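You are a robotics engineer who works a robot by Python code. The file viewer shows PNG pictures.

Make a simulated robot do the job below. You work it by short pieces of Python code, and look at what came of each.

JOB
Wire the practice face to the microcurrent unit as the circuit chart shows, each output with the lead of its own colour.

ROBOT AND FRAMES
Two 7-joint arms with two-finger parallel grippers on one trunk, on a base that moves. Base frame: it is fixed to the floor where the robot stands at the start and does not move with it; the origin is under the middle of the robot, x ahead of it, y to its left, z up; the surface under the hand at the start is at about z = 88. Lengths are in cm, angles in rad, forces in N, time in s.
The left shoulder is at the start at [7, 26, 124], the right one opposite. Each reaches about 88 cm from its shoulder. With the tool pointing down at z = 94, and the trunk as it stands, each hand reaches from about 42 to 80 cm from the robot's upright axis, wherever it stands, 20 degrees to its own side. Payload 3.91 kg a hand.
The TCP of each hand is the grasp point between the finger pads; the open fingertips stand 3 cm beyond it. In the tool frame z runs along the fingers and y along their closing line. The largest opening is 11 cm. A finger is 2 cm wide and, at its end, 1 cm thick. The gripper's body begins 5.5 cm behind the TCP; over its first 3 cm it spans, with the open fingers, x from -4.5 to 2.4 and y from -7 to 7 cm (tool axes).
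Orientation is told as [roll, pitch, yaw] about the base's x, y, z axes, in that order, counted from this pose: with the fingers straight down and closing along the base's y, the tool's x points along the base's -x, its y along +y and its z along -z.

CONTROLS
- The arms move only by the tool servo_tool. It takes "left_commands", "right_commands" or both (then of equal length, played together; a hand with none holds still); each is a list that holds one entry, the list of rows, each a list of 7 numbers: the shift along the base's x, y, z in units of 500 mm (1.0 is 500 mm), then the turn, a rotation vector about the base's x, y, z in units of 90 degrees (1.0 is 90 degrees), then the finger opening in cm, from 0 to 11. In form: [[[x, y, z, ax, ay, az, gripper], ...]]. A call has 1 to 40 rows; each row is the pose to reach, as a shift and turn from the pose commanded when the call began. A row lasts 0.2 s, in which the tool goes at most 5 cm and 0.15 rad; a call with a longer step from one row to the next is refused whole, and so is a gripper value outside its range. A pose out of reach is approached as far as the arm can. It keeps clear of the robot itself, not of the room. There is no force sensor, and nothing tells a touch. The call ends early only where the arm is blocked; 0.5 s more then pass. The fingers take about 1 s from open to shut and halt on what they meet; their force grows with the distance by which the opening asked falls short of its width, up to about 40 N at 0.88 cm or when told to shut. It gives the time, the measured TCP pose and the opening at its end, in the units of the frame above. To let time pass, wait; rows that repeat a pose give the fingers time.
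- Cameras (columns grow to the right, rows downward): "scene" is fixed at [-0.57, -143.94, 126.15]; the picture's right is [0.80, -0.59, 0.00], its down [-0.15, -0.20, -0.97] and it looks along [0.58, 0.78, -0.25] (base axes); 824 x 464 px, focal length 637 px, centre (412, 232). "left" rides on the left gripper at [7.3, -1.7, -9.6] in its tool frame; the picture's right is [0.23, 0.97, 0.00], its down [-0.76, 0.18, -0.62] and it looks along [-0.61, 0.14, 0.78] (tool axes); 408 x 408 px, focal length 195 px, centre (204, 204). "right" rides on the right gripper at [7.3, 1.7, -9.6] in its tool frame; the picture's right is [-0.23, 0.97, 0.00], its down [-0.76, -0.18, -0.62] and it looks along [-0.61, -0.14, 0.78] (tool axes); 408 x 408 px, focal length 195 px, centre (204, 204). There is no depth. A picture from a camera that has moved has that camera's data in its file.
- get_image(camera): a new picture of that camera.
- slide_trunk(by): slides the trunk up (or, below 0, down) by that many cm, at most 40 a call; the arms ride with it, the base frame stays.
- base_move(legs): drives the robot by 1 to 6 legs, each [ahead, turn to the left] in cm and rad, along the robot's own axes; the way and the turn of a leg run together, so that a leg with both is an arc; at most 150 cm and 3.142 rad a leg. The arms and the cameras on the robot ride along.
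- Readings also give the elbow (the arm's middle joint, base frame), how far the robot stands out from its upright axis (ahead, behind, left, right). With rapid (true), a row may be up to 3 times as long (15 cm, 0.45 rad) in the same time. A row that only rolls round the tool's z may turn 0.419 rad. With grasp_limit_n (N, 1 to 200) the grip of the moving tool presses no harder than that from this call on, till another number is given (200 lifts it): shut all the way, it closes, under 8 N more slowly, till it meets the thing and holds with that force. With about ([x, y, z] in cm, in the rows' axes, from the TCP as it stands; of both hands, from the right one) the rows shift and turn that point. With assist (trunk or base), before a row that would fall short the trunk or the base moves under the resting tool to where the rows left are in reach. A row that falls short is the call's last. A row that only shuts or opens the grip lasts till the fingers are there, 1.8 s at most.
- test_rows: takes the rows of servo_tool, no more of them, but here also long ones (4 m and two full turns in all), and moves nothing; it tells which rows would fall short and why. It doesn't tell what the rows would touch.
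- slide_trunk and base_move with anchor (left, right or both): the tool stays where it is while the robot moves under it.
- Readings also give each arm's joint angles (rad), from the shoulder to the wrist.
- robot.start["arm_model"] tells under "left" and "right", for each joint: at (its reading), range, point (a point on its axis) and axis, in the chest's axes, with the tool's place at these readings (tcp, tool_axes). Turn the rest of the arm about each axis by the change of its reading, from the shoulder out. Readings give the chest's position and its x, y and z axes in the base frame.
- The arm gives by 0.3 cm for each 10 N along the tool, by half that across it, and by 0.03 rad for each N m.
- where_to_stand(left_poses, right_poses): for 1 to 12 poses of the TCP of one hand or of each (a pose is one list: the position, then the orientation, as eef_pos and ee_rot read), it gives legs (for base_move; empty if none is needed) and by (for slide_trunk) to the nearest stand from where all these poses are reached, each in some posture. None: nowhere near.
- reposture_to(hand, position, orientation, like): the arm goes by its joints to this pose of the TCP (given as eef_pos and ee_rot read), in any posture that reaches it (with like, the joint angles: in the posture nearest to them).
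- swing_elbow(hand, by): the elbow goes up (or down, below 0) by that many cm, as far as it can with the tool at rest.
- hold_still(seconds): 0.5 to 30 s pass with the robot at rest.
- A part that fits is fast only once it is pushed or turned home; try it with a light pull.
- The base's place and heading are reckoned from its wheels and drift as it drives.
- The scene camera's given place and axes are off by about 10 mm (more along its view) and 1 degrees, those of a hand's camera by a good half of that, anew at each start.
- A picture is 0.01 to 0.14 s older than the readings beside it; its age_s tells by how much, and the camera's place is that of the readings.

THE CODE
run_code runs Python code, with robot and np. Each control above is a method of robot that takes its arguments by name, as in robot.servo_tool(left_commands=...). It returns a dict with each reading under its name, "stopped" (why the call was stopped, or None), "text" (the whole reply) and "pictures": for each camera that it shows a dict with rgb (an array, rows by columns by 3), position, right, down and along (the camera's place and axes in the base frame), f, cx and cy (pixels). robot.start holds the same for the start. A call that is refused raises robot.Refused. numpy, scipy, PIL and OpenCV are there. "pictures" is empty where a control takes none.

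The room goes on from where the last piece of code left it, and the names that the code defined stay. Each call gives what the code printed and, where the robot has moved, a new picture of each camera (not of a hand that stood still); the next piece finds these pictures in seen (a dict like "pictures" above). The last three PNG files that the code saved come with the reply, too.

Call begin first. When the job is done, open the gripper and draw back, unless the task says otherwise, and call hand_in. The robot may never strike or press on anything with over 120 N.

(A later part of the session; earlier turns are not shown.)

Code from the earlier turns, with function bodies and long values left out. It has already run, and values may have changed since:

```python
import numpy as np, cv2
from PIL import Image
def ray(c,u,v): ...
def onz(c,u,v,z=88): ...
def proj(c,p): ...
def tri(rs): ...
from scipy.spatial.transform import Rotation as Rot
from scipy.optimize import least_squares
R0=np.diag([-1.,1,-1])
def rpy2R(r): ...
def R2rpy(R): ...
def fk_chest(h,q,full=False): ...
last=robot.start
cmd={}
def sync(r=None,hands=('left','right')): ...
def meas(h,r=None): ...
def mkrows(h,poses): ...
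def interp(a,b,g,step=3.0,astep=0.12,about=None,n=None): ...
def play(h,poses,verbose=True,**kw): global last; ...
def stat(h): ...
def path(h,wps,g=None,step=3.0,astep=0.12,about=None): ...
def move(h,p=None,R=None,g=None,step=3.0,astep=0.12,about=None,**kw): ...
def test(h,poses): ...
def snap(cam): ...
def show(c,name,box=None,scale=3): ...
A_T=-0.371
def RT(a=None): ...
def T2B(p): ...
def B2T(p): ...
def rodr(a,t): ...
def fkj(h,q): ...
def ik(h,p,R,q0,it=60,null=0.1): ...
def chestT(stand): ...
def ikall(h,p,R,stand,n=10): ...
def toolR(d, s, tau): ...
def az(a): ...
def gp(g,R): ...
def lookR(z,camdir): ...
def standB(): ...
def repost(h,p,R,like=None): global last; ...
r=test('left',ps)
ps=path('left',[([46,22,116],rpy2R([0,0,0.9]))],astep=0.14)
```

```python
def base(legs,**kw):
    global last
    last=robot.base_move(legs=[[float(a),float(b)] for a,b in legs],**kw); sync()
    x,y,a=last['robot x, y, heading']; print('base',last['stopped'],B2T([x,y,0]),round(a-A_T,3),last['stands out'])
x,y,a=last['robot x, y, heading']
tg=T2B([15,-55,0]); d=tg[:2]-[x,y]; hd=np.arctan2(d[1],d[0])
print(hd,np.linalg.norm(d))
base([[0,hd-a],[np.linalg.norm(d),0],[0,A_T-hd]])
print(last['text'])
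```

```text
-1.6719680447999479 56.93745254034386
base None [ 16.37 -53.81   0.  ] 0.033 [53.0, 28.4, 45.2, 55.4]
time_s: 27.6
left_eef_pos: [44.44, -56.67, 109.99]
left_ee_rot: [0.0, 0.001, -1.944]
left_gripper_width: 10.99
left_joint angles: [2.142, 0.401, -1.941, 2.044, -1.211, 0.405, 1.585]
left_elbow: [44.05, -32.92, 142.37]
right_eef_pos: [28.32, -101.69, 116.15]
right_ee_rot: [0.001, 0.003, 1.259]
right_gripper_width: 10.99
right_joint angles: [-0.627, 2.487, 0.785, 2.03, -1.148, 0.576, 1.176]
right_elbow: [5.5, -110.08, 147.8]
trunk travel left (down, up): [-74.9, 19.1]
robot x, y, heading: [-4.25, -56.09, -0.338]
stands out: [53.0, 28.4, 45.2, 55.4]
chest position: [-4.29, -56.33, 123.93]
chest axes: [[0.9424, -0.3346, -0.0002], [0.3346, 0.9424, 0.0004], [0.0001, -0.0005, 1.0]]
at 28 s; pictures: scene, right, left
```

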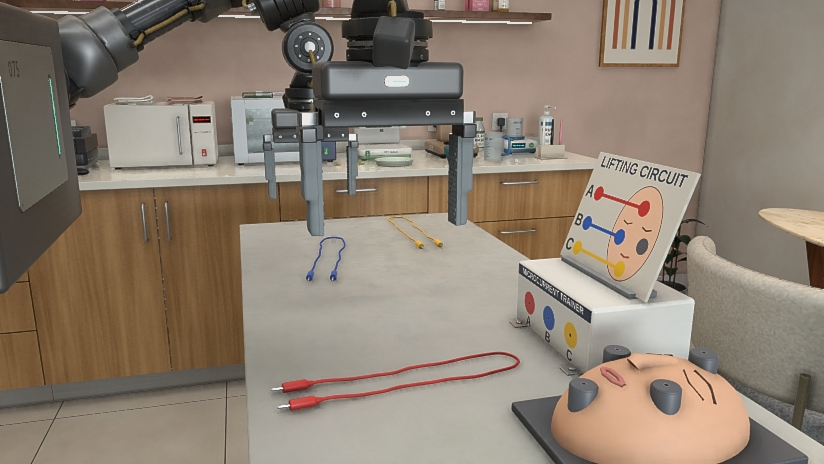

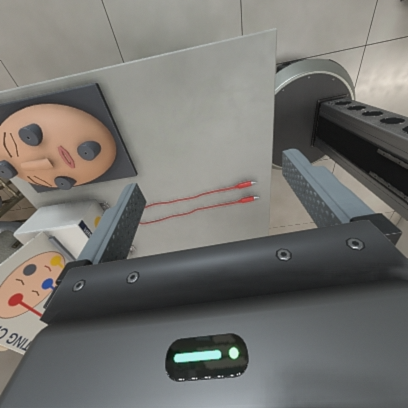

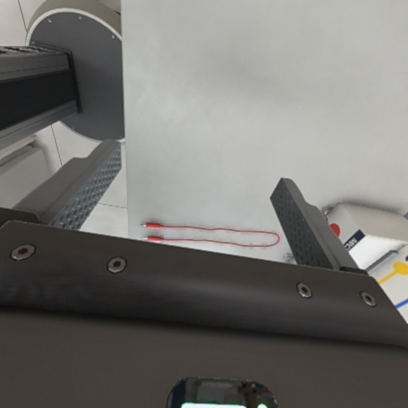

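```python
cr=seen['right'];cl=seen['left']
for u,v in [(276,30),(274,140),(271,220)]: print(B2T(onz(cr,u,v,88)))
for u,v in [(121,5),(124,130),(127,230)]: print(B2T(onz(cl,u,v,88)))
def TR(R): return RT()@R
def yawR(a): return rpy2R([0,0,a])
p=T2B([72,-80,112]);Rr=TR(yawR(1.57))
sol=ikall('right',p,Rr,standB(),12)
for s_ in sol: print(s_)
```

```text
[ 51.44 -92.15  88.  ]
[ 50.87 -75.76  88.  ]
[ 50.52 -54.03  88.  ]
[ 50.1  -27.87  88.  ]
[ 50.07 -42.28  88.  ]
[ 50.15 -65.68  88.  ]
(np.float64(0.2827641140749346), array([ 2.24,  0.5 , -2.24,  1.69, -1.18,  0.53,  1.14]), array([  14.95, -107.57,  143.67]))
(np.float64(0.020116868407386634), array([ 2.3 , -0.38,  2.38,  1.72,  0.99,  0.59,  1.93]), array([ 24.21, -81.19, 146.32]))
at 28 s; pictures: none, as the robot has not moved
```

```python
try:
    repost('right',T2B([68,-84,114]),TR(yawR(1.57)),like=sol[0][1])
except robot.Refused as e: print(e)
```

```text
right t 33.7 pos [  32.99 -102.93  114.04] err [0.07 0.01 0.04] rerr [ 1. -1. -0.] w 10.99 q [ 2.31  0.64 -2.2   1.84 -1.28  0.51  1.12] elb [   9.49 -110.76  143.69]
at 34 s; pictures: scene, right
```

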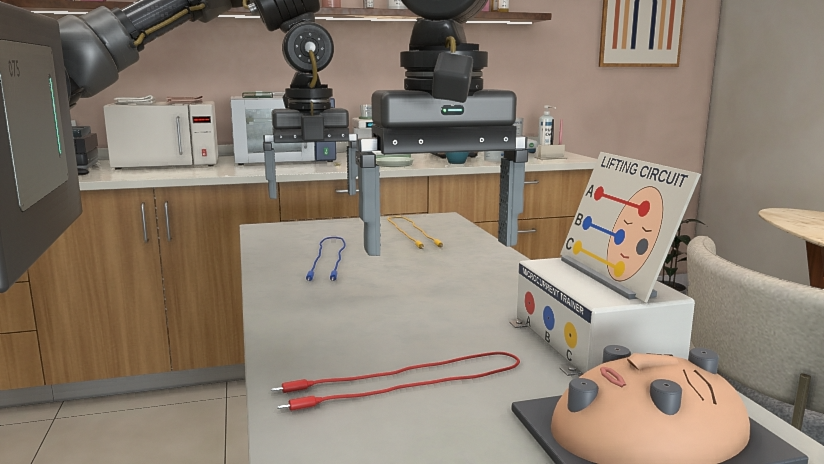

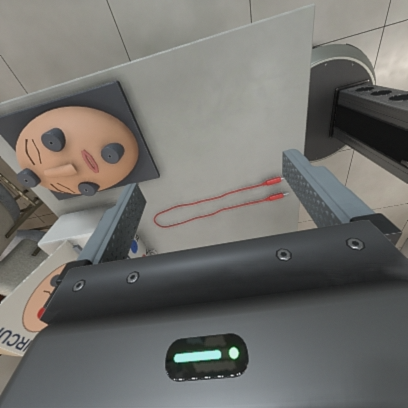

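```python
base([[3.0,0],[0,0.12]])
def trunk(by,**kw):
    global last
    last=robot.slide_trunk(by=float(by),**kw); sync(); print('trunk',last['stopped'],last['chest position'])
trunk(-5)
print(B2T(cmd['left'][0]),B2T(cmd['right'][0]))
def camlook(h,target,dirn,dist,px=(204,120),updir=None):
    # tool pose (base frame) such that 'target' is seen at pixel px from direction dirn (cam->target), image-down toward updir
    s=1 if h=='right' else -1
    Rc=CAM[h][1]; tc=CAM[h][0]
    v=Rc@np.array([(px[0]-204)/195,(px[1]-204)/195,1]);v/=np.linalg.norm(v)
    d=np.array(dirn,float);d/=np.linalg.norm(d)
    u=np.array(updir,float)
    R=Rot.align_vectors([d,u],[v,[0,1.,0]],weights=[np.inf,1])[0].as_matrix()
    return np.array(target,float)-d*dist-R@tc,R
CAM={}
for h in ('left','right'):
    c=robot.start['pictures'][h];p,R=meas(h,robot.start)
    CAM[h]=(R.T@(c['position']-p),R.T@np.c_[c['right'],c['down'],c['along']])
    print(CAM[h][0],np.round(CAM[h][1].T,3))
```

```text
base None [ 19.33 -54.     0.  ] 0.152 [57.8, 28.4, 45.1, 54.9]
trunk None [-1.63, -57.33, 119.1]
[ 62.39 -31.33 105.05] [ 74.27 -77.58 109.02]
[ 7.43 -1.86 -9.66] [[ 0.23  0.97  0.  ]
 [-0.76  0.18 -0.62]
 [-0.61  0.14  0.78]]
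[ 7.27  1.83 -9.73] [[-0.23  0.97  0.  ]
 [-0.76 -0.18 -0.62]
 [-0.61 -0.14  0.78]]
at 37 s; pictures: scene, right, left
```

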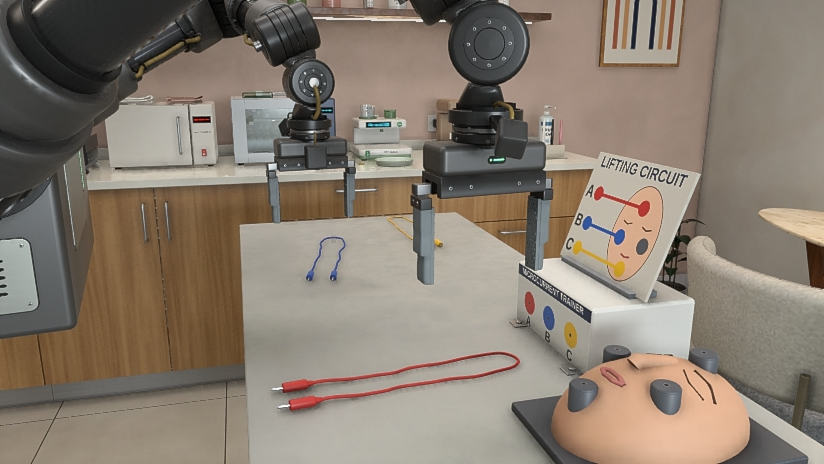

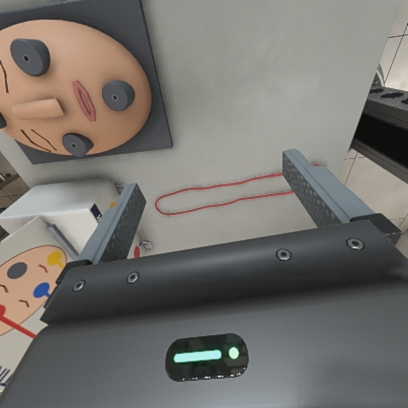

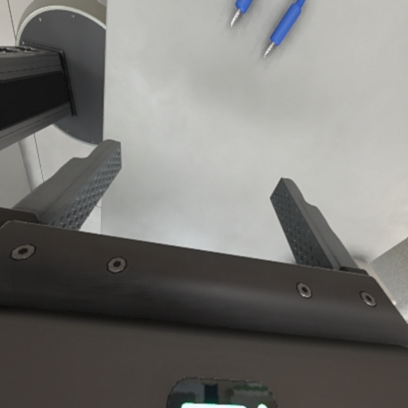

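```python
LOG=[]
def look(h,tag=''):
    c=snap(h); c['cam']=h; c['tag']=tag
    c['cmd']={k:(v[0].copy(),v[1].copy()) for k,v in cmd.items()}; c['last']={k:v for k,v in last.items() if k!='pictures'}
    LOG.append(c); c['id']=len(LOG)-1; return c
def TP(p,yaw,tilt,roll=0):
    return T2B(p),TR(Rot.from_euler('z',yaw).as_matrix()@Rot.from_euler('x',roll).as_matrix()@Rot.from_euler('y',-tilt).as_matrix()@R0)
def go(h,wps,**kw):
    kp={k:kw.pop(k) for k in ('g','step','astep','about') if k in kw}
    ps=path(h,wps,**kp)
    ps2=ps if len(ps)<=40 else [ps[int(round(i))] for i in np.linspace(0,len(ps)-1,40)]
    r=robot.test_rows(**{h+'_commands':[[[float(x) for x in row] for row in mkrows(h,ps2)]]})
    if 'every row' not in r['text']:
        print('NOT MOVED:',r['text'][:500]); return False
    return play(h,ps,**kw)
def sheet(cs,name,box=(0,0,408,270),scale=1.5,cols=2):
    ims=[np.array(Image.fromarray(c['rgb']).crop(box).resize((int((box[2]-box[0])*scale),int((box[3]-box[1])*scale)),Image.BICUBIC)) for c in cs]
    while len(ims)%cols: ims.append(ims[0]*0)
    Image.fromarray(np.vstack([np.hstack(ims[i:i+cols]) for i in range(0,len(ims),cols)])).save(name)
cs=[]
for w in [TP([78,-66,103],0.5,0.35),TP([81,-64,98],0.4,0.45),TP([83,-59,96],0.1,0.35),TP([81,-58,95],0.0,0.55)]:
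    if go('right',[w]): cs.append(look('right','unit'))
sheet(cs,'a.png')
for c in cs:
    p,R=c['cmd']['right']; pm,Rm=meas('right',c['last'])
    print(R.T@(c['position']-p),Rm.T@(c['position']-pm),np.round(Rot.from_matrix(Rm.T@np.c_[c['right'],c['down'],c['along']]@CAM['right'][1].T).as_rotvec()*1000,1))
print(cs[-1]['reading'])
```

```text
right t 39.6 pos [ 48.99 -89.66 103.  ] err [0.22 0.13 0.  ] rerr [2. 3. 3.] w 10.99 q [ 2.04  0.57 -1.98  1.94 -1.11  0.03  2.58] elb [  25.21 -108.44  133.03]
right t 40.7 pos [ 52.48 -88.85  97.93] err [ 0.19  0.16 -0.07] rerr [ 5.  0. -4.] w 10.99 q [ 1.92  0.52 -2.01  1.87 -1.02 -0.18  2.65] elb [  28.09 -107.2   129.42]
right t 41.7 pos [ 56.22 -85.1   95.96] err [ 0.26 -0.02 -0.04] rerr [ 3. -1. -6.] w 10.99 q [ 1.86  0.28 -2.01  1.6  -1.13 -0.08  2.94] elb [ 32.99 -99.8  128.31]
NOT MOVED: right hand would fall short: row 2 (row 2: joint 5, 7 at its end (1 is at the shoulder); short by 1.1 cm and 0.087 rad; another posture of the arm reaches the last pose; with assist the robot looks for a place from which the rows are in reach)
[ 7.14  1.9  -9.55] [ 7.39  1.85 -9.6 ] [ 0.7 -2.2 -0.3]
[ 7.01  1.82 -9.36] [ 7.17  1.65 -9.51] [-1.6  0.  -1.2]
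[ 7.24  1.9  -9.37] [ 7.48  1.8  -9.49] [-2.2  0.5 -1.7]
{'stopped': None, 'text': 'taken', 'taken': ''}
at 42 s; pictures: scene, right, a.png
```

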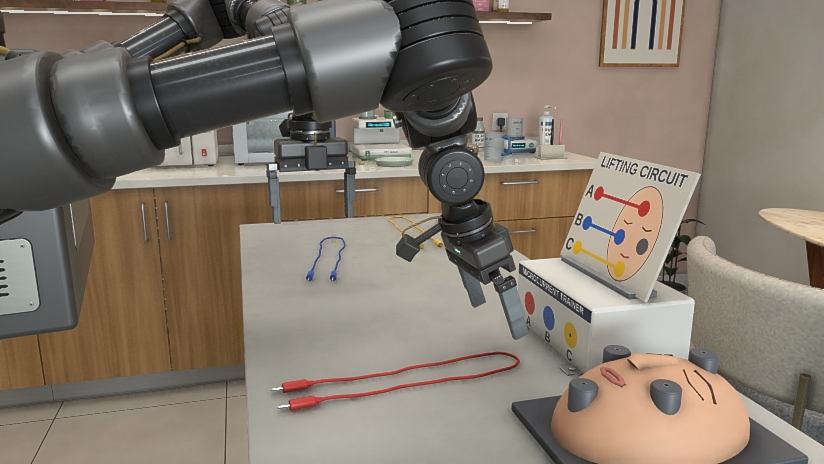

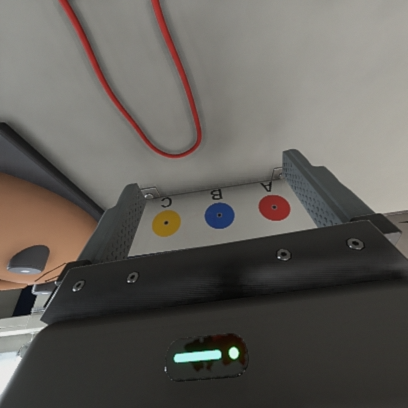

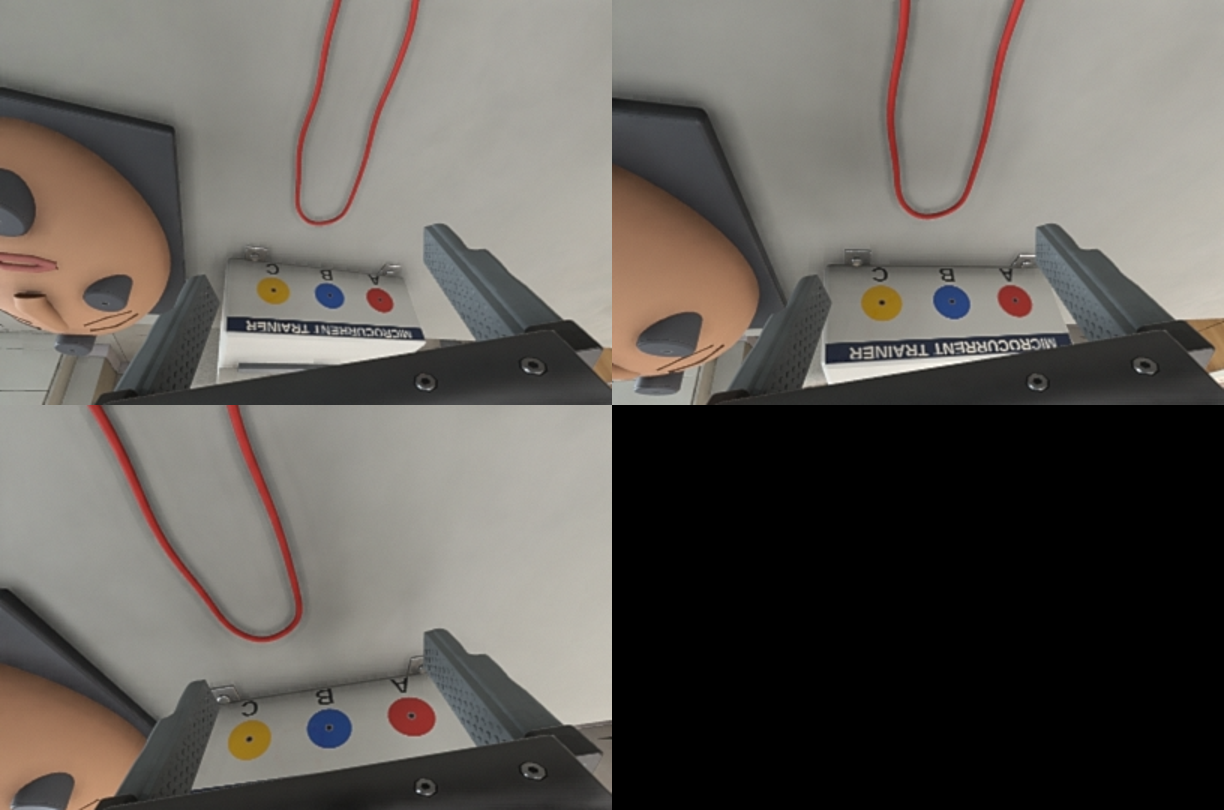

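```python
def elbow(h,by):
    global last
    last=robot.swing_elbow(hand=h,by=float(by)); stat(h)
def disc(c,u,v,col,r=25):
    # ellipse centre of a coloured disc, by soft mask
    im=c['rgb'].astype(float);x0,y0=max(0,int(u-r)),max(0,int(v-r));sub=im[y0:int(v+r),x0:int(u+r)]
    Rr,G,B=sub[...,0],sub[...,1],sub[...,2]
    s={'r':Rr-G,'b':B-Rr,'y':np.minimum(Rr,G)-B}[col]
    big=cv2.resize(s,None,fx=8,fy=8,interpolation=cv2.INTER_CUBIC)
    th=(np.percentile(big,98)+np.percentile(big,20))/2
    cn,_=cv2.findContours((big>th).astype(np.uint8),cv2.RETR_EXTERNAL,cv2.CHAIN_APPROX_NONE)
    cn=min([k for k in cn if len(k)>60],key=lambda k:np.linalg.norm(k[:,0].mean(0)/8+[x0,y0]-[u,v]))
    e=cv2.fitEllipse(cn)
    return np.array([(e[0][0]+.5)/8+x0,(e[0][1]+.5)/8+y0]),np.array(e[1])/8,(cn[:,0]+.5)/8+[x0,y0]
elbow('right',-10)
p0,Rr=cmd['right']
for k in range(6):
    d=np.array([0,0,0.5]) if k%2==0 else np.zeros(3)
    move('right',p0+d,verbose=False); c=look('right','rep'); 
    pm,Rm=meas('right'); ax=np.array(last['chest axes']).T
    pj,Rj=fk_chest('right',last['right_joint angles'])
    print(pm-cmd['right'][0], c['position']-cmd['right'][0]-Rr@[7.3,1.7,-9.6], np.round(Rot.from_matrix(Rm@Rr.T).as_rotvec()*1000),np.round(Rot.from_matrix(np.c_[c['right'],c['down'],c['along']]@CAM['right'][1].T@Rr.T).as_rotvec()*1000,1), pj,disc(c,219,215,'b')[0],last['chest position'])
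show(c,'a.png',(130,170,310,260),7)
```

```text
right t 42.8 pos [ 56.23 -85.15  95.94] err [ 0.27 -0.07 -0.06] rerr [ 2. -1. -4.] w 10.99 q [ 1.65  0.34 -1.62  1.54 -1.44 -0.26  2.82] elb [  33.36 -101.41  121.42]
[ 0.16 -0.05  0.  ] [ 0.16 -0.04 -0.26] [ 3. -4. -4.] [ 3.8 -3.3 -1. ] [ 62.28 -14.65 -22.17] [218.78 211.05] [-1.46, -57.18, 118.61]
[ 0.07  0.04 -0.07] [ 0.04  0.08 -0.22] [ 1. -3. -4.] [ 2.8 -3.1 -0. ] [ 62.17 -14.51 -23.25] [219.03 215.68] [-1.47, -57.13, 119.12]
[ 0.06  0.1  -0.24] [ 0.12  0.03 -0.31] [ 2. -5. -3.] [ 2.8 -3.5  0.9] [ 62.18 -14.54 -22.58] [217.96 212.27] [-1.53, -57.25, 118.92]
[-0.    0.11 -0.04] [ 0.11  0.21 -0.02] [ 2. -5. -3.] [ 1.4 -4.8 -0.4] [ 62.17 -14.48 -22.68] [218.45 215.48] [-1.56, -57.15, 118.59]
[ 0.06  0.14 -0.18] [ 0.1   0.21 -0.33] [ 4. -4. -1.] [ 4.3 -3.7 -2.1] [ 62.13 -14.48 -22.28] [218.2  212.62] [-1.53, -57.17, 118.78]
[ 0.03  0.28 -0.09] [ 0.08  0.13 -0.17] [ 4. -4. -1.] [ 3.6 -2.3 -0.4] [ 62.12 -14.53 -22.67] [218.77 215.94] [-1.5, -57.21, 118.74]
at 46 s; pictures: scene, a.png
```

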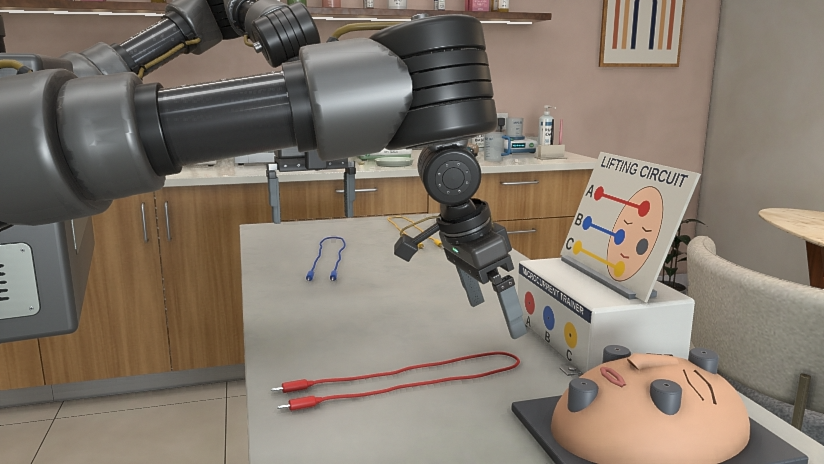

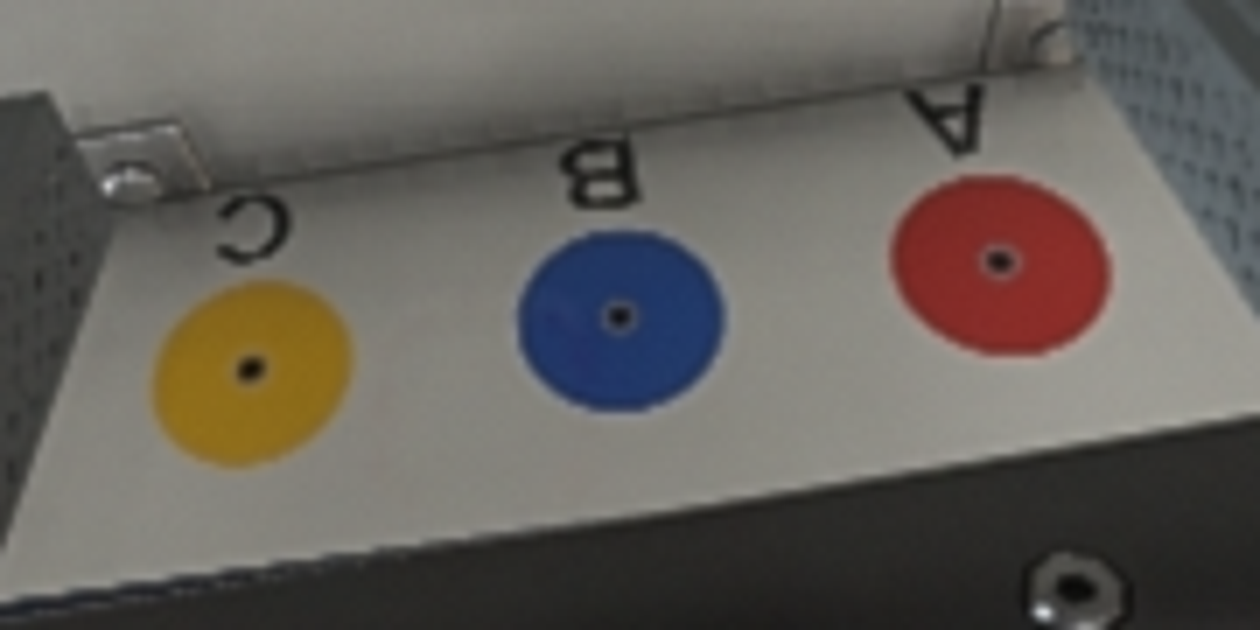

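```python
go('right',[TP([80,-62,101],0.4,0.3)])
cs=[]
for w in [TP([80,-70,108],0.5,0.1),TP([84,-80,106],0.3,0.15),TP([90,-82,106],0.6,0.1),TP([89,-79,106],1.3,0.0),TP([86,-78,107],1.9,0.0),TP([78,-80,108],2.5,0.0)]:
    if go('right',[w]): cs.append(look('right','face'))
sheet(cs,'a.png')
print([c['id'] for c in cs])
```

```text
right t 47.6 pos [ 52.1  -86.7  100.89] err [ 0.02  0.09 -0.11] rerr [5. 0. 0.] w 10.99 q [ 1.89  0.46 -1.81  1.75 -1.27  0.    2.62] elb [  29.74 -105.35  128.79]
right t 48.8 pos [ 49.12 -94.1  107.92] err [-0.06  0.14 -0.08] rerr [ 3. -1. -1.] w 10.99 q [ 2.15  0.5  -2.07  1.63 -1.26  0.43  2.32] elb [  25.32 -105.88  136.58]
right t 50.3 pos [  49.36 -104.68  105.95] err [ 0.08  0.33 -0.05] rerr [6. 3. 2.] w 10.99 q [ 2.13  0.65 -2.15  1.52 -1.24  0.36  2.26] elb [  22.08 -110.41  134.38]
right t 51.5 pos [  54.16 -108.97  105.77] err [ 0.01  0.08 -0.23] rerr [1. 1. 3.] w 10.99 q [ 2.06  0.48 -2.32  1.07 -1.23  0.61  1.68] elb [  26.92 -106.19  133.54]
right t 53.2 pos [  54.46 -105.85  105.83] err [ 0.16  0.04 -0.17] rerr [-2.  9.  4.] w 10.99 q [ 2.07  0.34 -2.44  1.03 -1.23  0.75  1.02] elb [  29.64 -101.94  134.28]
right t 54.7 pos [  51.87 -103.69  107.07] err [-0.    0.18  0.07] rerr [-4. -1.  2.] w 10.99 q [ 2.16  0.41 -2.41  1.26 -1.19  0.68  0.58] elb [  26.91 -103.81  136.7 ]
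right t 56.2 pos [  43.72 -102.66  108.05] err [0.03 0.18 0.05] rerr [ 0.  1. -2.] w 10.99 q [ 2.3   0.61 -2.32  1.68 -1.23  0.54  0.17] elb [  20.42 -108.98  138.9 ]
[9, 10, 11, 12, 13, 14]
at 56 s; pictures: scene, right, a.png
```

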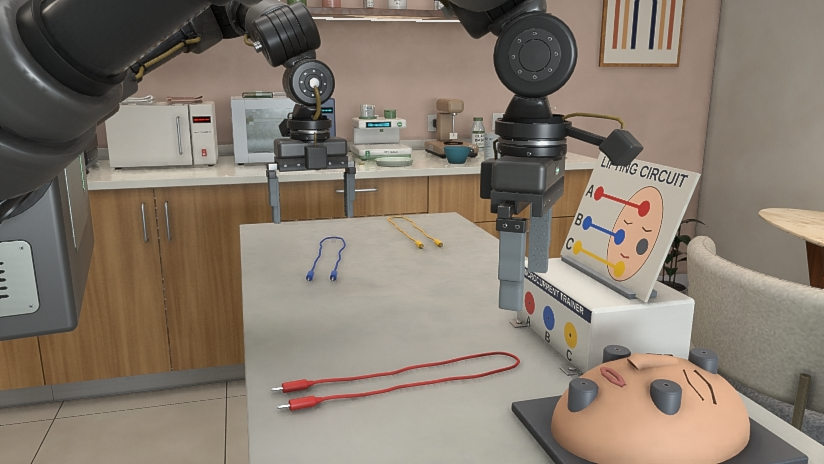

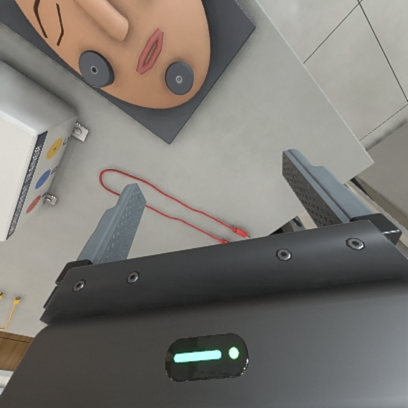

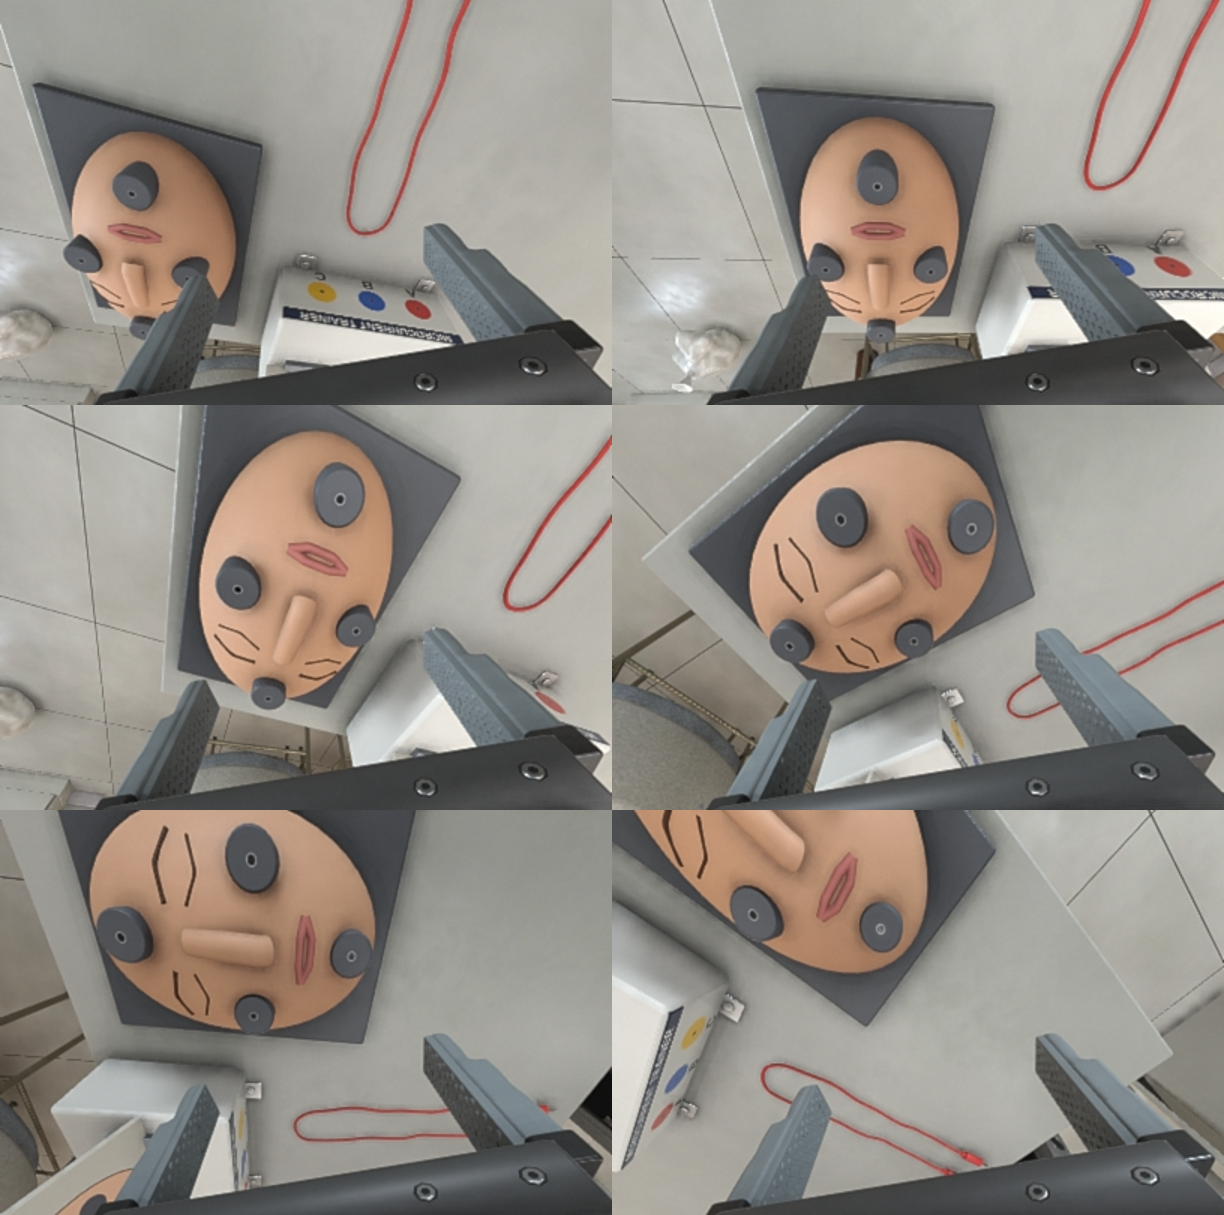

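```python
from scipy.ndimage import map_coordinates, gaussian_filter
from scipy.optimize import minimize
def gray(c): return c['rgb'].astype(float).mean(2)
def sym(c,u,v,r=3.5,search=1.5):
    g=gray(c); yy,xx=np.mgrid[-r:r+.01:0.5,-r:r+.01:0.5]; w=np.exp(-(xx**2+yy**2)/(2*(r*0.6)**2))*(xx**2+yy**2<=r*r)
    x0,y0=int(u)-12,int(v)-12; x0=max(x0,0);y0=max(y0,0); sub=g[y0:y0+26,x0:x0+26]
    def f(p):
        a=map_coordinates(sub,[yy+p[1]-.5-y0,xx+p[0]-.5-x0],order=3,mode='nearest'); a=a-(a*w).sum()/w.sum()
        return (w*(a-a[::-1,::-1])**2).sum()/((w*a*a).sum()+1e-6)
    best=min([(f((u+i,v+j)),u+i,v+j) for i in np.arange(-search,search+.1,.5) for j in np.arange(-search,search+.1,.5)])
    o=minimize(f,best[1:],method='Nelder-Mead',options=dict(xatol=.01,fatol=1e-4,initial_simplex=np.array(best[1:])+[[0,0],[.3,0],[0,.3]]))
    return o.x,o.fun
def sh(i,u,v): return (u-612*(i%2))/1.5,(v-405*(i//2))/1.5
raw={9:(0,dict(chin=(132,194),cR=(82,259),fore=(141,329),C=(322,292),B=(371,301),A=(418,309))),
10:(1,dict(chin=(877,187),cR=(824,269),cL=(931,268),fore=(881,335))),
11:(2,dict(chin=(340,498),cR=(238,589),cL=(356,631),fore=(268,698))),
12:(3,dict(chin=(971,527),cR=(841,519),cL=(914,641),fore=(789,646))),
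13:(4,dict(chin=(351,956),cR=(252,859),cL=(254,1016),fore=(121,937))),
14:(5,dict(chin=(881,929),cL=(753,914),C=(695,1033),B=(677,1079))),
0:(0,dict(C=(273,290),B=(329,296),A=(380,300))),
1:(1,dict(C=(881,302),B=(952,301),A=(1014,300),cL=(668,351))),
2:(2,dict(C=(249,739),B=(329,727),A=(411,715)))}
OBS=[]
for i,(k,d) in raw.items():
    for n,uv in d.items():
        u0=sh(k,*uv); u,f=sym(LOG[i],*u0,r=3.0,search=1.0); OBS.append((i,n,u)); print(i,n,u,np.round(u-u0,1),round(f,2))
for i in range(3,9):
    for n,uv in dict(C=(166,222.7),B=(218.6,215),A=(273,207.4)).items():
        u,f=sym(LOG[i],uv[0],uv[1]-(3.5 if i%2==1 else 0),r=3,search=2); OBS.append((i,n,u))
```

```text
9 chin [ 87.83 129.39] [-0.2  0.1] 0.04
9 cR [ 54.24 173.93] [-0.4  1.3] 0.05
9 fore [ 96.22 218.88] [ 2.2 -0.5] 0.85
9 C [214.7 194.3] [ 0.  -0.4] 0.04
9 B [248.21 200.37] [ 0.9 -0.3] 0.32
9 A [278.7  205.74] [ 0.  -0.3] 0.22
10 chin [176.89 124.57] [ 0.2 -0.1] 0.02
10 cR [142.45 180.12] [1.1 0.8] 0.03
10 cL [213.09 179.08] [0.4 0.4] 1.87
10 fore [179.25 223.78] [-0.1  0.4] 0.14
11 chin [226.76  63.01] [0.1 1. ] 0.03
11 cR [158.56 123.1 ] [-0.1  0.4] 0.03
11 cL [237.54 150.93] [0.2 0.3] 0.02
11 fore [178.75 195.94] [0.1 0.6] 0.03
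12 chin [239.78  82.71] [0.5 1.4] 0.06
12 cR [152.49  76.48] [-0.2  0.5] 0.02
12 cL [201.39 157.6 ] [0.1 0.3] 0.09
12 fore [118.42 160.95] [0.4 0.3] 0.02
13 chin [234.41  97.71] [0.4 0.4] 0.1
13 cR [167.56  33.3 ] [-0.4  0.6] 0.03
13 cL [169.07 137.49] [-0.3  0.2] 0.07
13 fore [80.64 84.93] [-0.   0.3] 0.03
14 chin [179.05  79.31] [-0.3 -0. ] 0.48
14 cL [94.14 70.01] [0.1 0.7] 0.03
14 C [ 54.96 148.91] [-0.4  0.2] 0.01
14 B [ 43.42 178.68] [ 0.1 -0.7] 0.76
0 C [182.42 193.51] [0.4 0.2] 0.0
0 B [219.96 196.85] [ 0.6 -0.5] 0.12
0 A [253.42 199.85] [ 0.1 -0.1] 0.12
1 C [179.98 201.75] [0.6 0.4] 0.0
1 B [226.69 200.97] [0.  0.3] 0.05
1 A [268.8 200.3] [0.8 0.3] 0.08
1 cL [ 36.56 234.41] [-0.8  0.4] 0.49
2 C [166.23 222.8 ] [0.2 0.1] 0.01
2 B [219.44 215.13] [0.1 0.5] 0.02
2 A [274.35 207.2 ] [0.3 0.5] 0.05
at 56 s; pictures: none, as the robot has not moved
```

```python
def nomcam(h):
    s=1 if h=='right' else -1
    al=np.array([-0.61,-0.14*s,0.78]);al/=np.linalg.norm(al)
    rt=np.array([-0.228*s,0.974,0]);rt-=al*(rt@al);rt/=np.linalg.norm(rt)
    return np.array([7.3,1.7*s,-9.6]),np.c_[rt,np.cross(al,rt),al]
NOM={h:nomcam(h) for h in ('left','right')}
def ortho(M): return Rot.from_matrix(M).as_matrix()
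def toolpose(c):
    # best tool pose for a picture: mean of the TCP reading and the camera data
    h=c['cam'];pm,Rm=meas(h,c['last'])
    Rc=ortho(np.c_[c['right'],c['down'],c['along']])@NOM[h][1].T
    R=Rot.from_matrix([Rm,Rc]).mean().as_matrix()
    return (pm+c['position']-R@NOM[h][0])/2,R
CAL={h:np.zeros(6) for h in ('left','right')}
def mount(h,x=None):
    x=CAL[h] if x is None else x
    return NOM[h][0]+x[:3],Rot.from_rotvec(x[3:6]).as_matrix()@NOM[h][1]
def camof(h,p,R,x=None):
    t,Rc=mount(h,x);M=R@Rc
    return dict(position=p+R@t,right=M[:,0],down=M[:,1],along=M[:,2],f=195.,cx=204.,cy=204.)
def cal(c): 
    d=camof(c['cam'],*toolpose(c)); d['rgb']=c['rgb']; return d
def bundle(obs,hands=('right',),spx=0.25,fitf=False):
    ids=sorted({o[0] for o in obs});names=sorted({o[1] for o in obs})
    tp={i:toolpose(LOG[i]) for i in ids}
    X0=[tri([ray(cal(LOG[i]),*u) for i,n,u in obs if n==nm])[0] for nm in names]
    nh=len(hands)
    def unpack(x): return {h:x[6*k:6*k+6] for k,h in enumerate(hands)},x[6*nh:6*nh+3*len(names)].reshape(-1,3),x[6*nh+3*len(names):-1].reshape(-1,6),x[-1]
    def res(x):
        m,X,D,df=unpack(x);cams={}
        for k,i in enumerate(ids):
            h=LOG[i]['cam'];cams[i]=camof(h,tp[i][0]+D[k,:3],Rot.from_rotvec(D[k,3:]).as_matrix()@tp[i][1],m.get(h)); cams[i]['f']=195*(1+df)
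        r=[(proj(cams[i],X[names.index(n)])-u)/spx for i,n,u in obs]
        return np.r_[np.ravel(r),np.ravel(D/([.055]*3+[.0012]*3)),np.ravel([m[h]/([.5]*3+[.01]*3) for h in hands]),df/(0.02 if fitf else 1e-5)]
    x0=np.r_[np.ravel([CAL[h] for h in hands]),np.ravel(X0),np.zeros(6*len(ids)),0]
    o=least_squares(res,x0,loss='soft_l1',f_scale=2,x_scale='jac')
    m,X,D,df=unpack(o.x);sd=np.sqrt(np.diag(np.linalg.inv(o.jac.T@o.jac)))
    r=o.fun[:2*len(obs)].reshape(-1,2)*spx
    print('rms px',np.sqrt((r**2).mean()).round(3),'max',np.abs(r).max().round(2),obs[np.abs(r).max(1).argmax()][:2],'pose rms',D[:,:3].std().round(3),(D[:,3:].std()*1000).round(2),'df',round(df,4))
    for k,h in enumerate(hands): print(h,m[h][:3],m[h][3:]*1000,'sd',sd[6*k:6*k+3],sd[6*k+3:6*k+6]*1000)
    return m,dict(zip(names,X))
m,PT=bundle(OBS,fitf=True)
m,PT=bundle(OBS)
CAL.update(m)
for n,p in PT.items(): print(n,B2T(p))
```

```text
rms px 0.272 max 1.98 (9, 'fore') pose rms 0.04 0.33 df -0.0039
right [ 0.47 -0.42 -0.28] [-12.34   3.84   3.42] sd [0.11 0.07 0.27] [2.52 3.54 3.47]
rms px 0.277 max 2.0 (9, 'fore') pose rms 0.04 0.31 df -0.0
right [ 0.51 -0.41 -0.31] [-12.14   4.4    3.88] sd [0.09 0.07 0.27] [2.49 3.46 3.39]
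A [ 92.08 -52.03  91.82]
B [ 92.09 -58.26  91.84]
C [ 92.07 -64.48  91.89]
cL [ 90.02 -78.1   96.1 ]
cR [ 90.   -86.5   96.32]
chin [ 83.65 -82.35  95.13]
fore [ 97.66 -82.27  96.72]
at 56 s; pictures: none, as the robot has not moved
```

```python
OBS=[o for o in OBS if (o[0],o[1]) not in [(9,'fore'),(10,'cL'),(14,'B'),(1,'cL')]]
m,PT=bundle(OBS);CAL.update(m)
go('right',[TP([66,-68,103],2.8,0.0)])
cs=[look('right','red')]
go('right',[TP([57,-66,99],3.14,0.0)])
cs.append(look('right','red'))
def setgrip(h,g,n=1,**kw):
    return play(h,[(cmd[h][0],cmd[h][1],g)]*n,**kw)
for g in (6,3,1.2,0.0):
    setgrip('right',g,2); cs.append(look('right','grip'))
sheet(cs,'a.png')
print([c['id'] for c in cs])
```

```text
rms px 0.067 max 0.17 (6, 'C') pose rms 0.034 0.22 df -0.0
right [ 0.56 -0.47 -0.35] [-13.97   4.11   0.56] sd [0.09 0.09 0.3 ] [3.53 3.66 3.39]
right t 58.0 pos [ 36.93 -87.24 102.91] err [ 0.07  0.06 -0.09] rerr [-4.  0.  1.] w 10.99 q [ 2.23  0.49 -2.13  2.17 -1.07  0.34  0.53] elb [  23.91 -105.72  138.6 ]
right t 59.3 pos [ 29.38 -82.03  98.83] err [ 0.19  0.14 -0.17] rerr [-2.  1. -3.] w 10.99 q [ 2.15  0.38 -2.08  2.47 -0.99  0.14  0.57] elb [  26.98 -102.31  137.69]
right t 60.7 pos [ 29.43 -82.03  98.87] err [ 0.24  0.14 -0.13] rerr [-1.  3. -3.] w 5.98 q [ 2.15  0.38 -2.08  2.47 -1.    0.14  0.57] elb [  26.98 -102.31  137.69]
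right t 61.7 pos [ 29.36 -82.01  98.9 ] err [ 0.17  0.16 -0.1 ] rerr [-1.  3. -3.] w 2.95 q [ 2.15  0.38 -2.08  2.47 -1.    0.14  0.57] elb [  26.98 -102.31  137.69]
right t 62.7 pos [ 29.38 -82.01  98.88] err [ 0.19  0.16 -0.12] rerr [-1.  3. -3.] w 1.16 q [ 2.15  0.38 -2.08  2.47 -1.    0.14  0.57] elb [  26.98 -102.31  137.69]
right t 63.7 pos [ 29.44 -82.07  98.89] err [ 0.25  0.1  -0.11] rerr [-1.  3. -3.] w 0.01 q [ 2.15  0.38 -2.08  2.47 -1.    0.15  0.57] elb [  27.17 -102.31  137.36]
[15, 16, 17, 18, 19, 20]
at 64 s; pictures: scene, right, a.png
```

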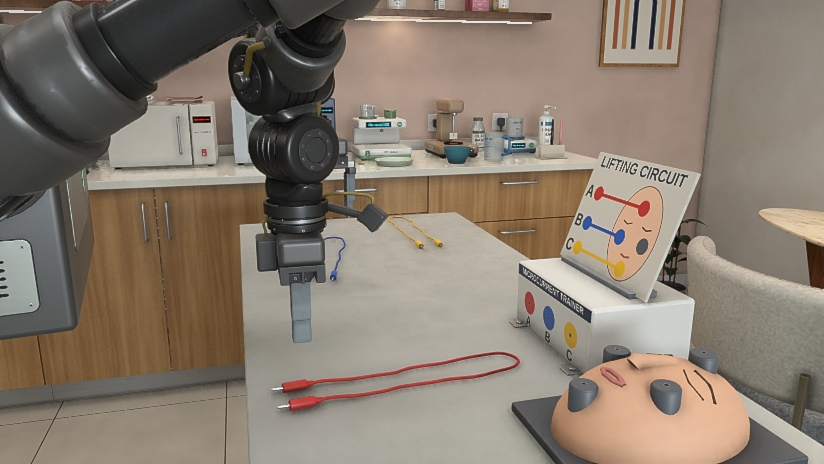

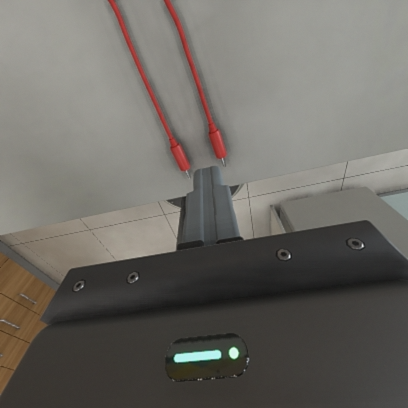

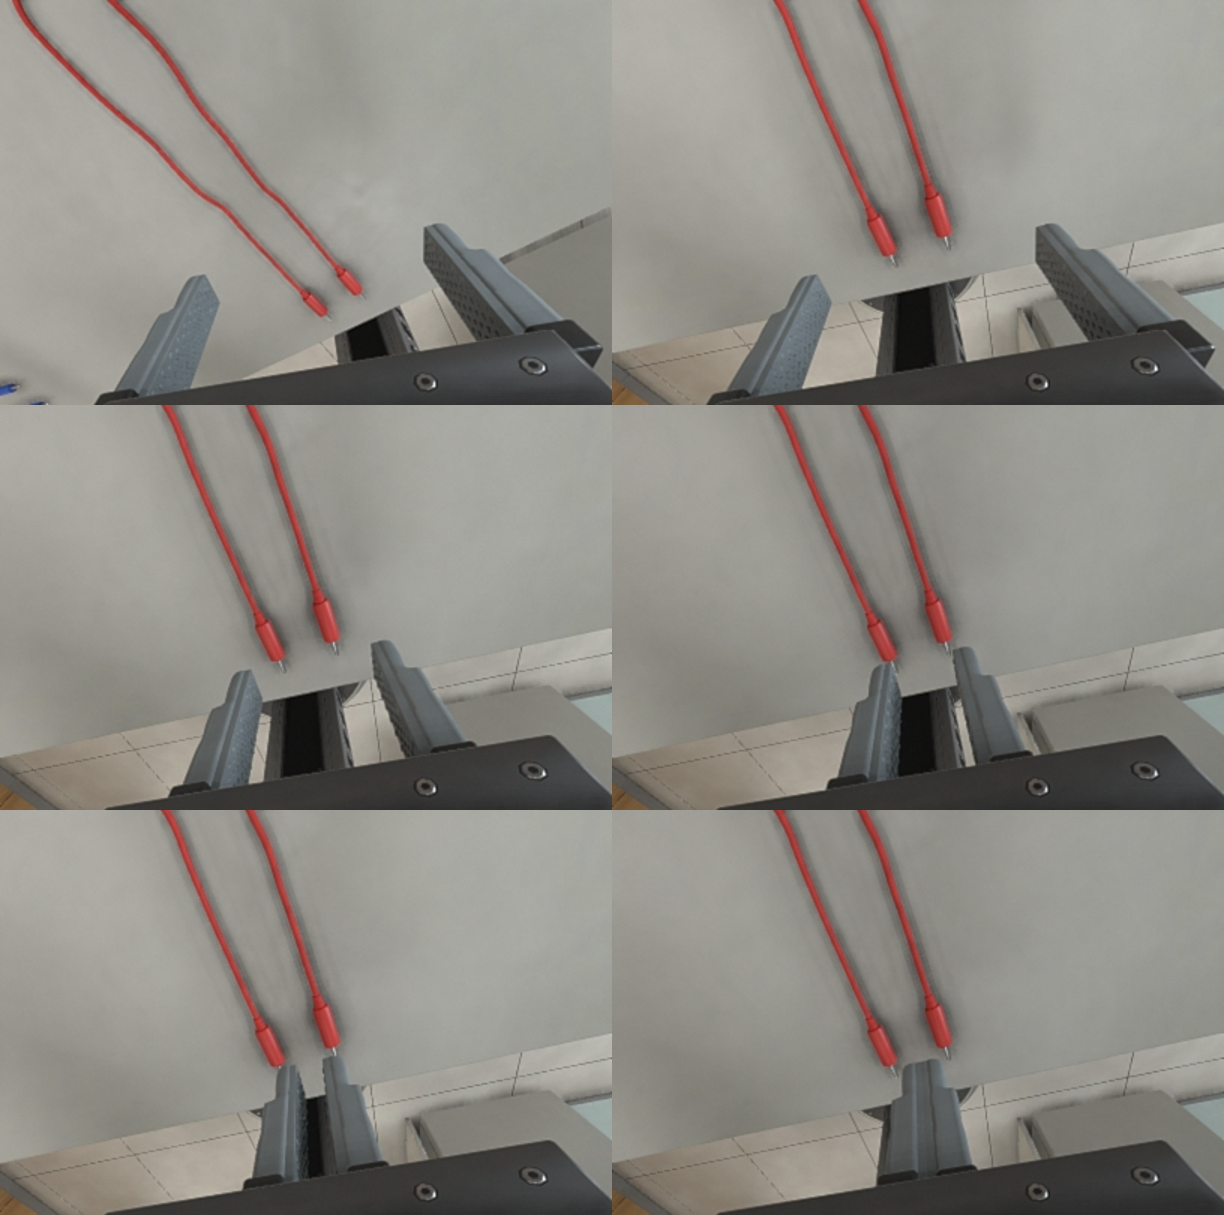

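```python
from PIL import ImageDraw
def zoom(c,box,scale=10,marks=(),grid=10,lines=()):
    im=Image.fromarray(c['rgb']).crop(box).resize(((box[2]-box[0])*scale,(box[3]-box[1])*scale),Image.BICUBIC)
    d=ImageDraw.Draw(im)
    if grid:
        for x in range(-(-box[0]//grid)*grid,box[2],grid):
            d.line([((x-box[0])*scale,0),((x-box[0])*scale,8)],fill=(255,255,0));d.text(((x-box[0])*scale+2,8),str(x),fill=(255,255,0))
        for y in range(-(-box[1]//grid)*grid,box[3],grid):
            d.line([(0,(y-box[1])*scale),(8,(y-box[1])*scale)],fill=(255,255,0));d.text((10,(y-box[1])*scale-4),str(y),fill=(255,255,0))
    for mk in marks:
        x,y=(mk[0]-box[0])*scale,(mk[1]-box[1])*scale; col=mk[2] if len(mk)>2 else (0,255,0)
        d.line([(x-5,y),(x+5,y)],fill=col);d.line([(x,y-5),(x,y+5)],fill=col)
    for ln in lines:
        pts,col=ln; d.line([((a-box[0])*scale,(b-box[1])*scale) for a,b in pts],fill=col)
    return im
def tile(ims,name,cols=2):
    w=max(i.width for i in ims);h=max(i.height for i in ims);rows=-(-len(ims)//cols)
    o=Image.new('RGB',(w*cols,h*rows))
    for k,i in enumerate(ims):o.paste(i,((k%cols)*w,(k//cols)*h))
    o.save(name)
tc=camof('right',np.zeros(3),np.eye(3))
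def fm(g): return [proj(tc,[x,s*g/2,3.0]) for x in (-1,1) for s in (-1,1)]
tile([zoom(LOG[16],(115,170,175,220),10,fm(10.99)),zoom(LOG[16],(260,135,320,185),10,fm(10.99)),zoom(LOG[18],(160,150,220,200),10,fm(2.95)),zoom(LOG[18],(200,150,260,200),10,fm(2.95))],'a.png')
zoom(LOG[17],(160,115,240,185),15).save('b.png')
sc=snap('scene'); zoom(sc,(260,300,340,420),10).save('c.png')
```

```text
at 64 s; pictures: a.png, b.png, c.png
```

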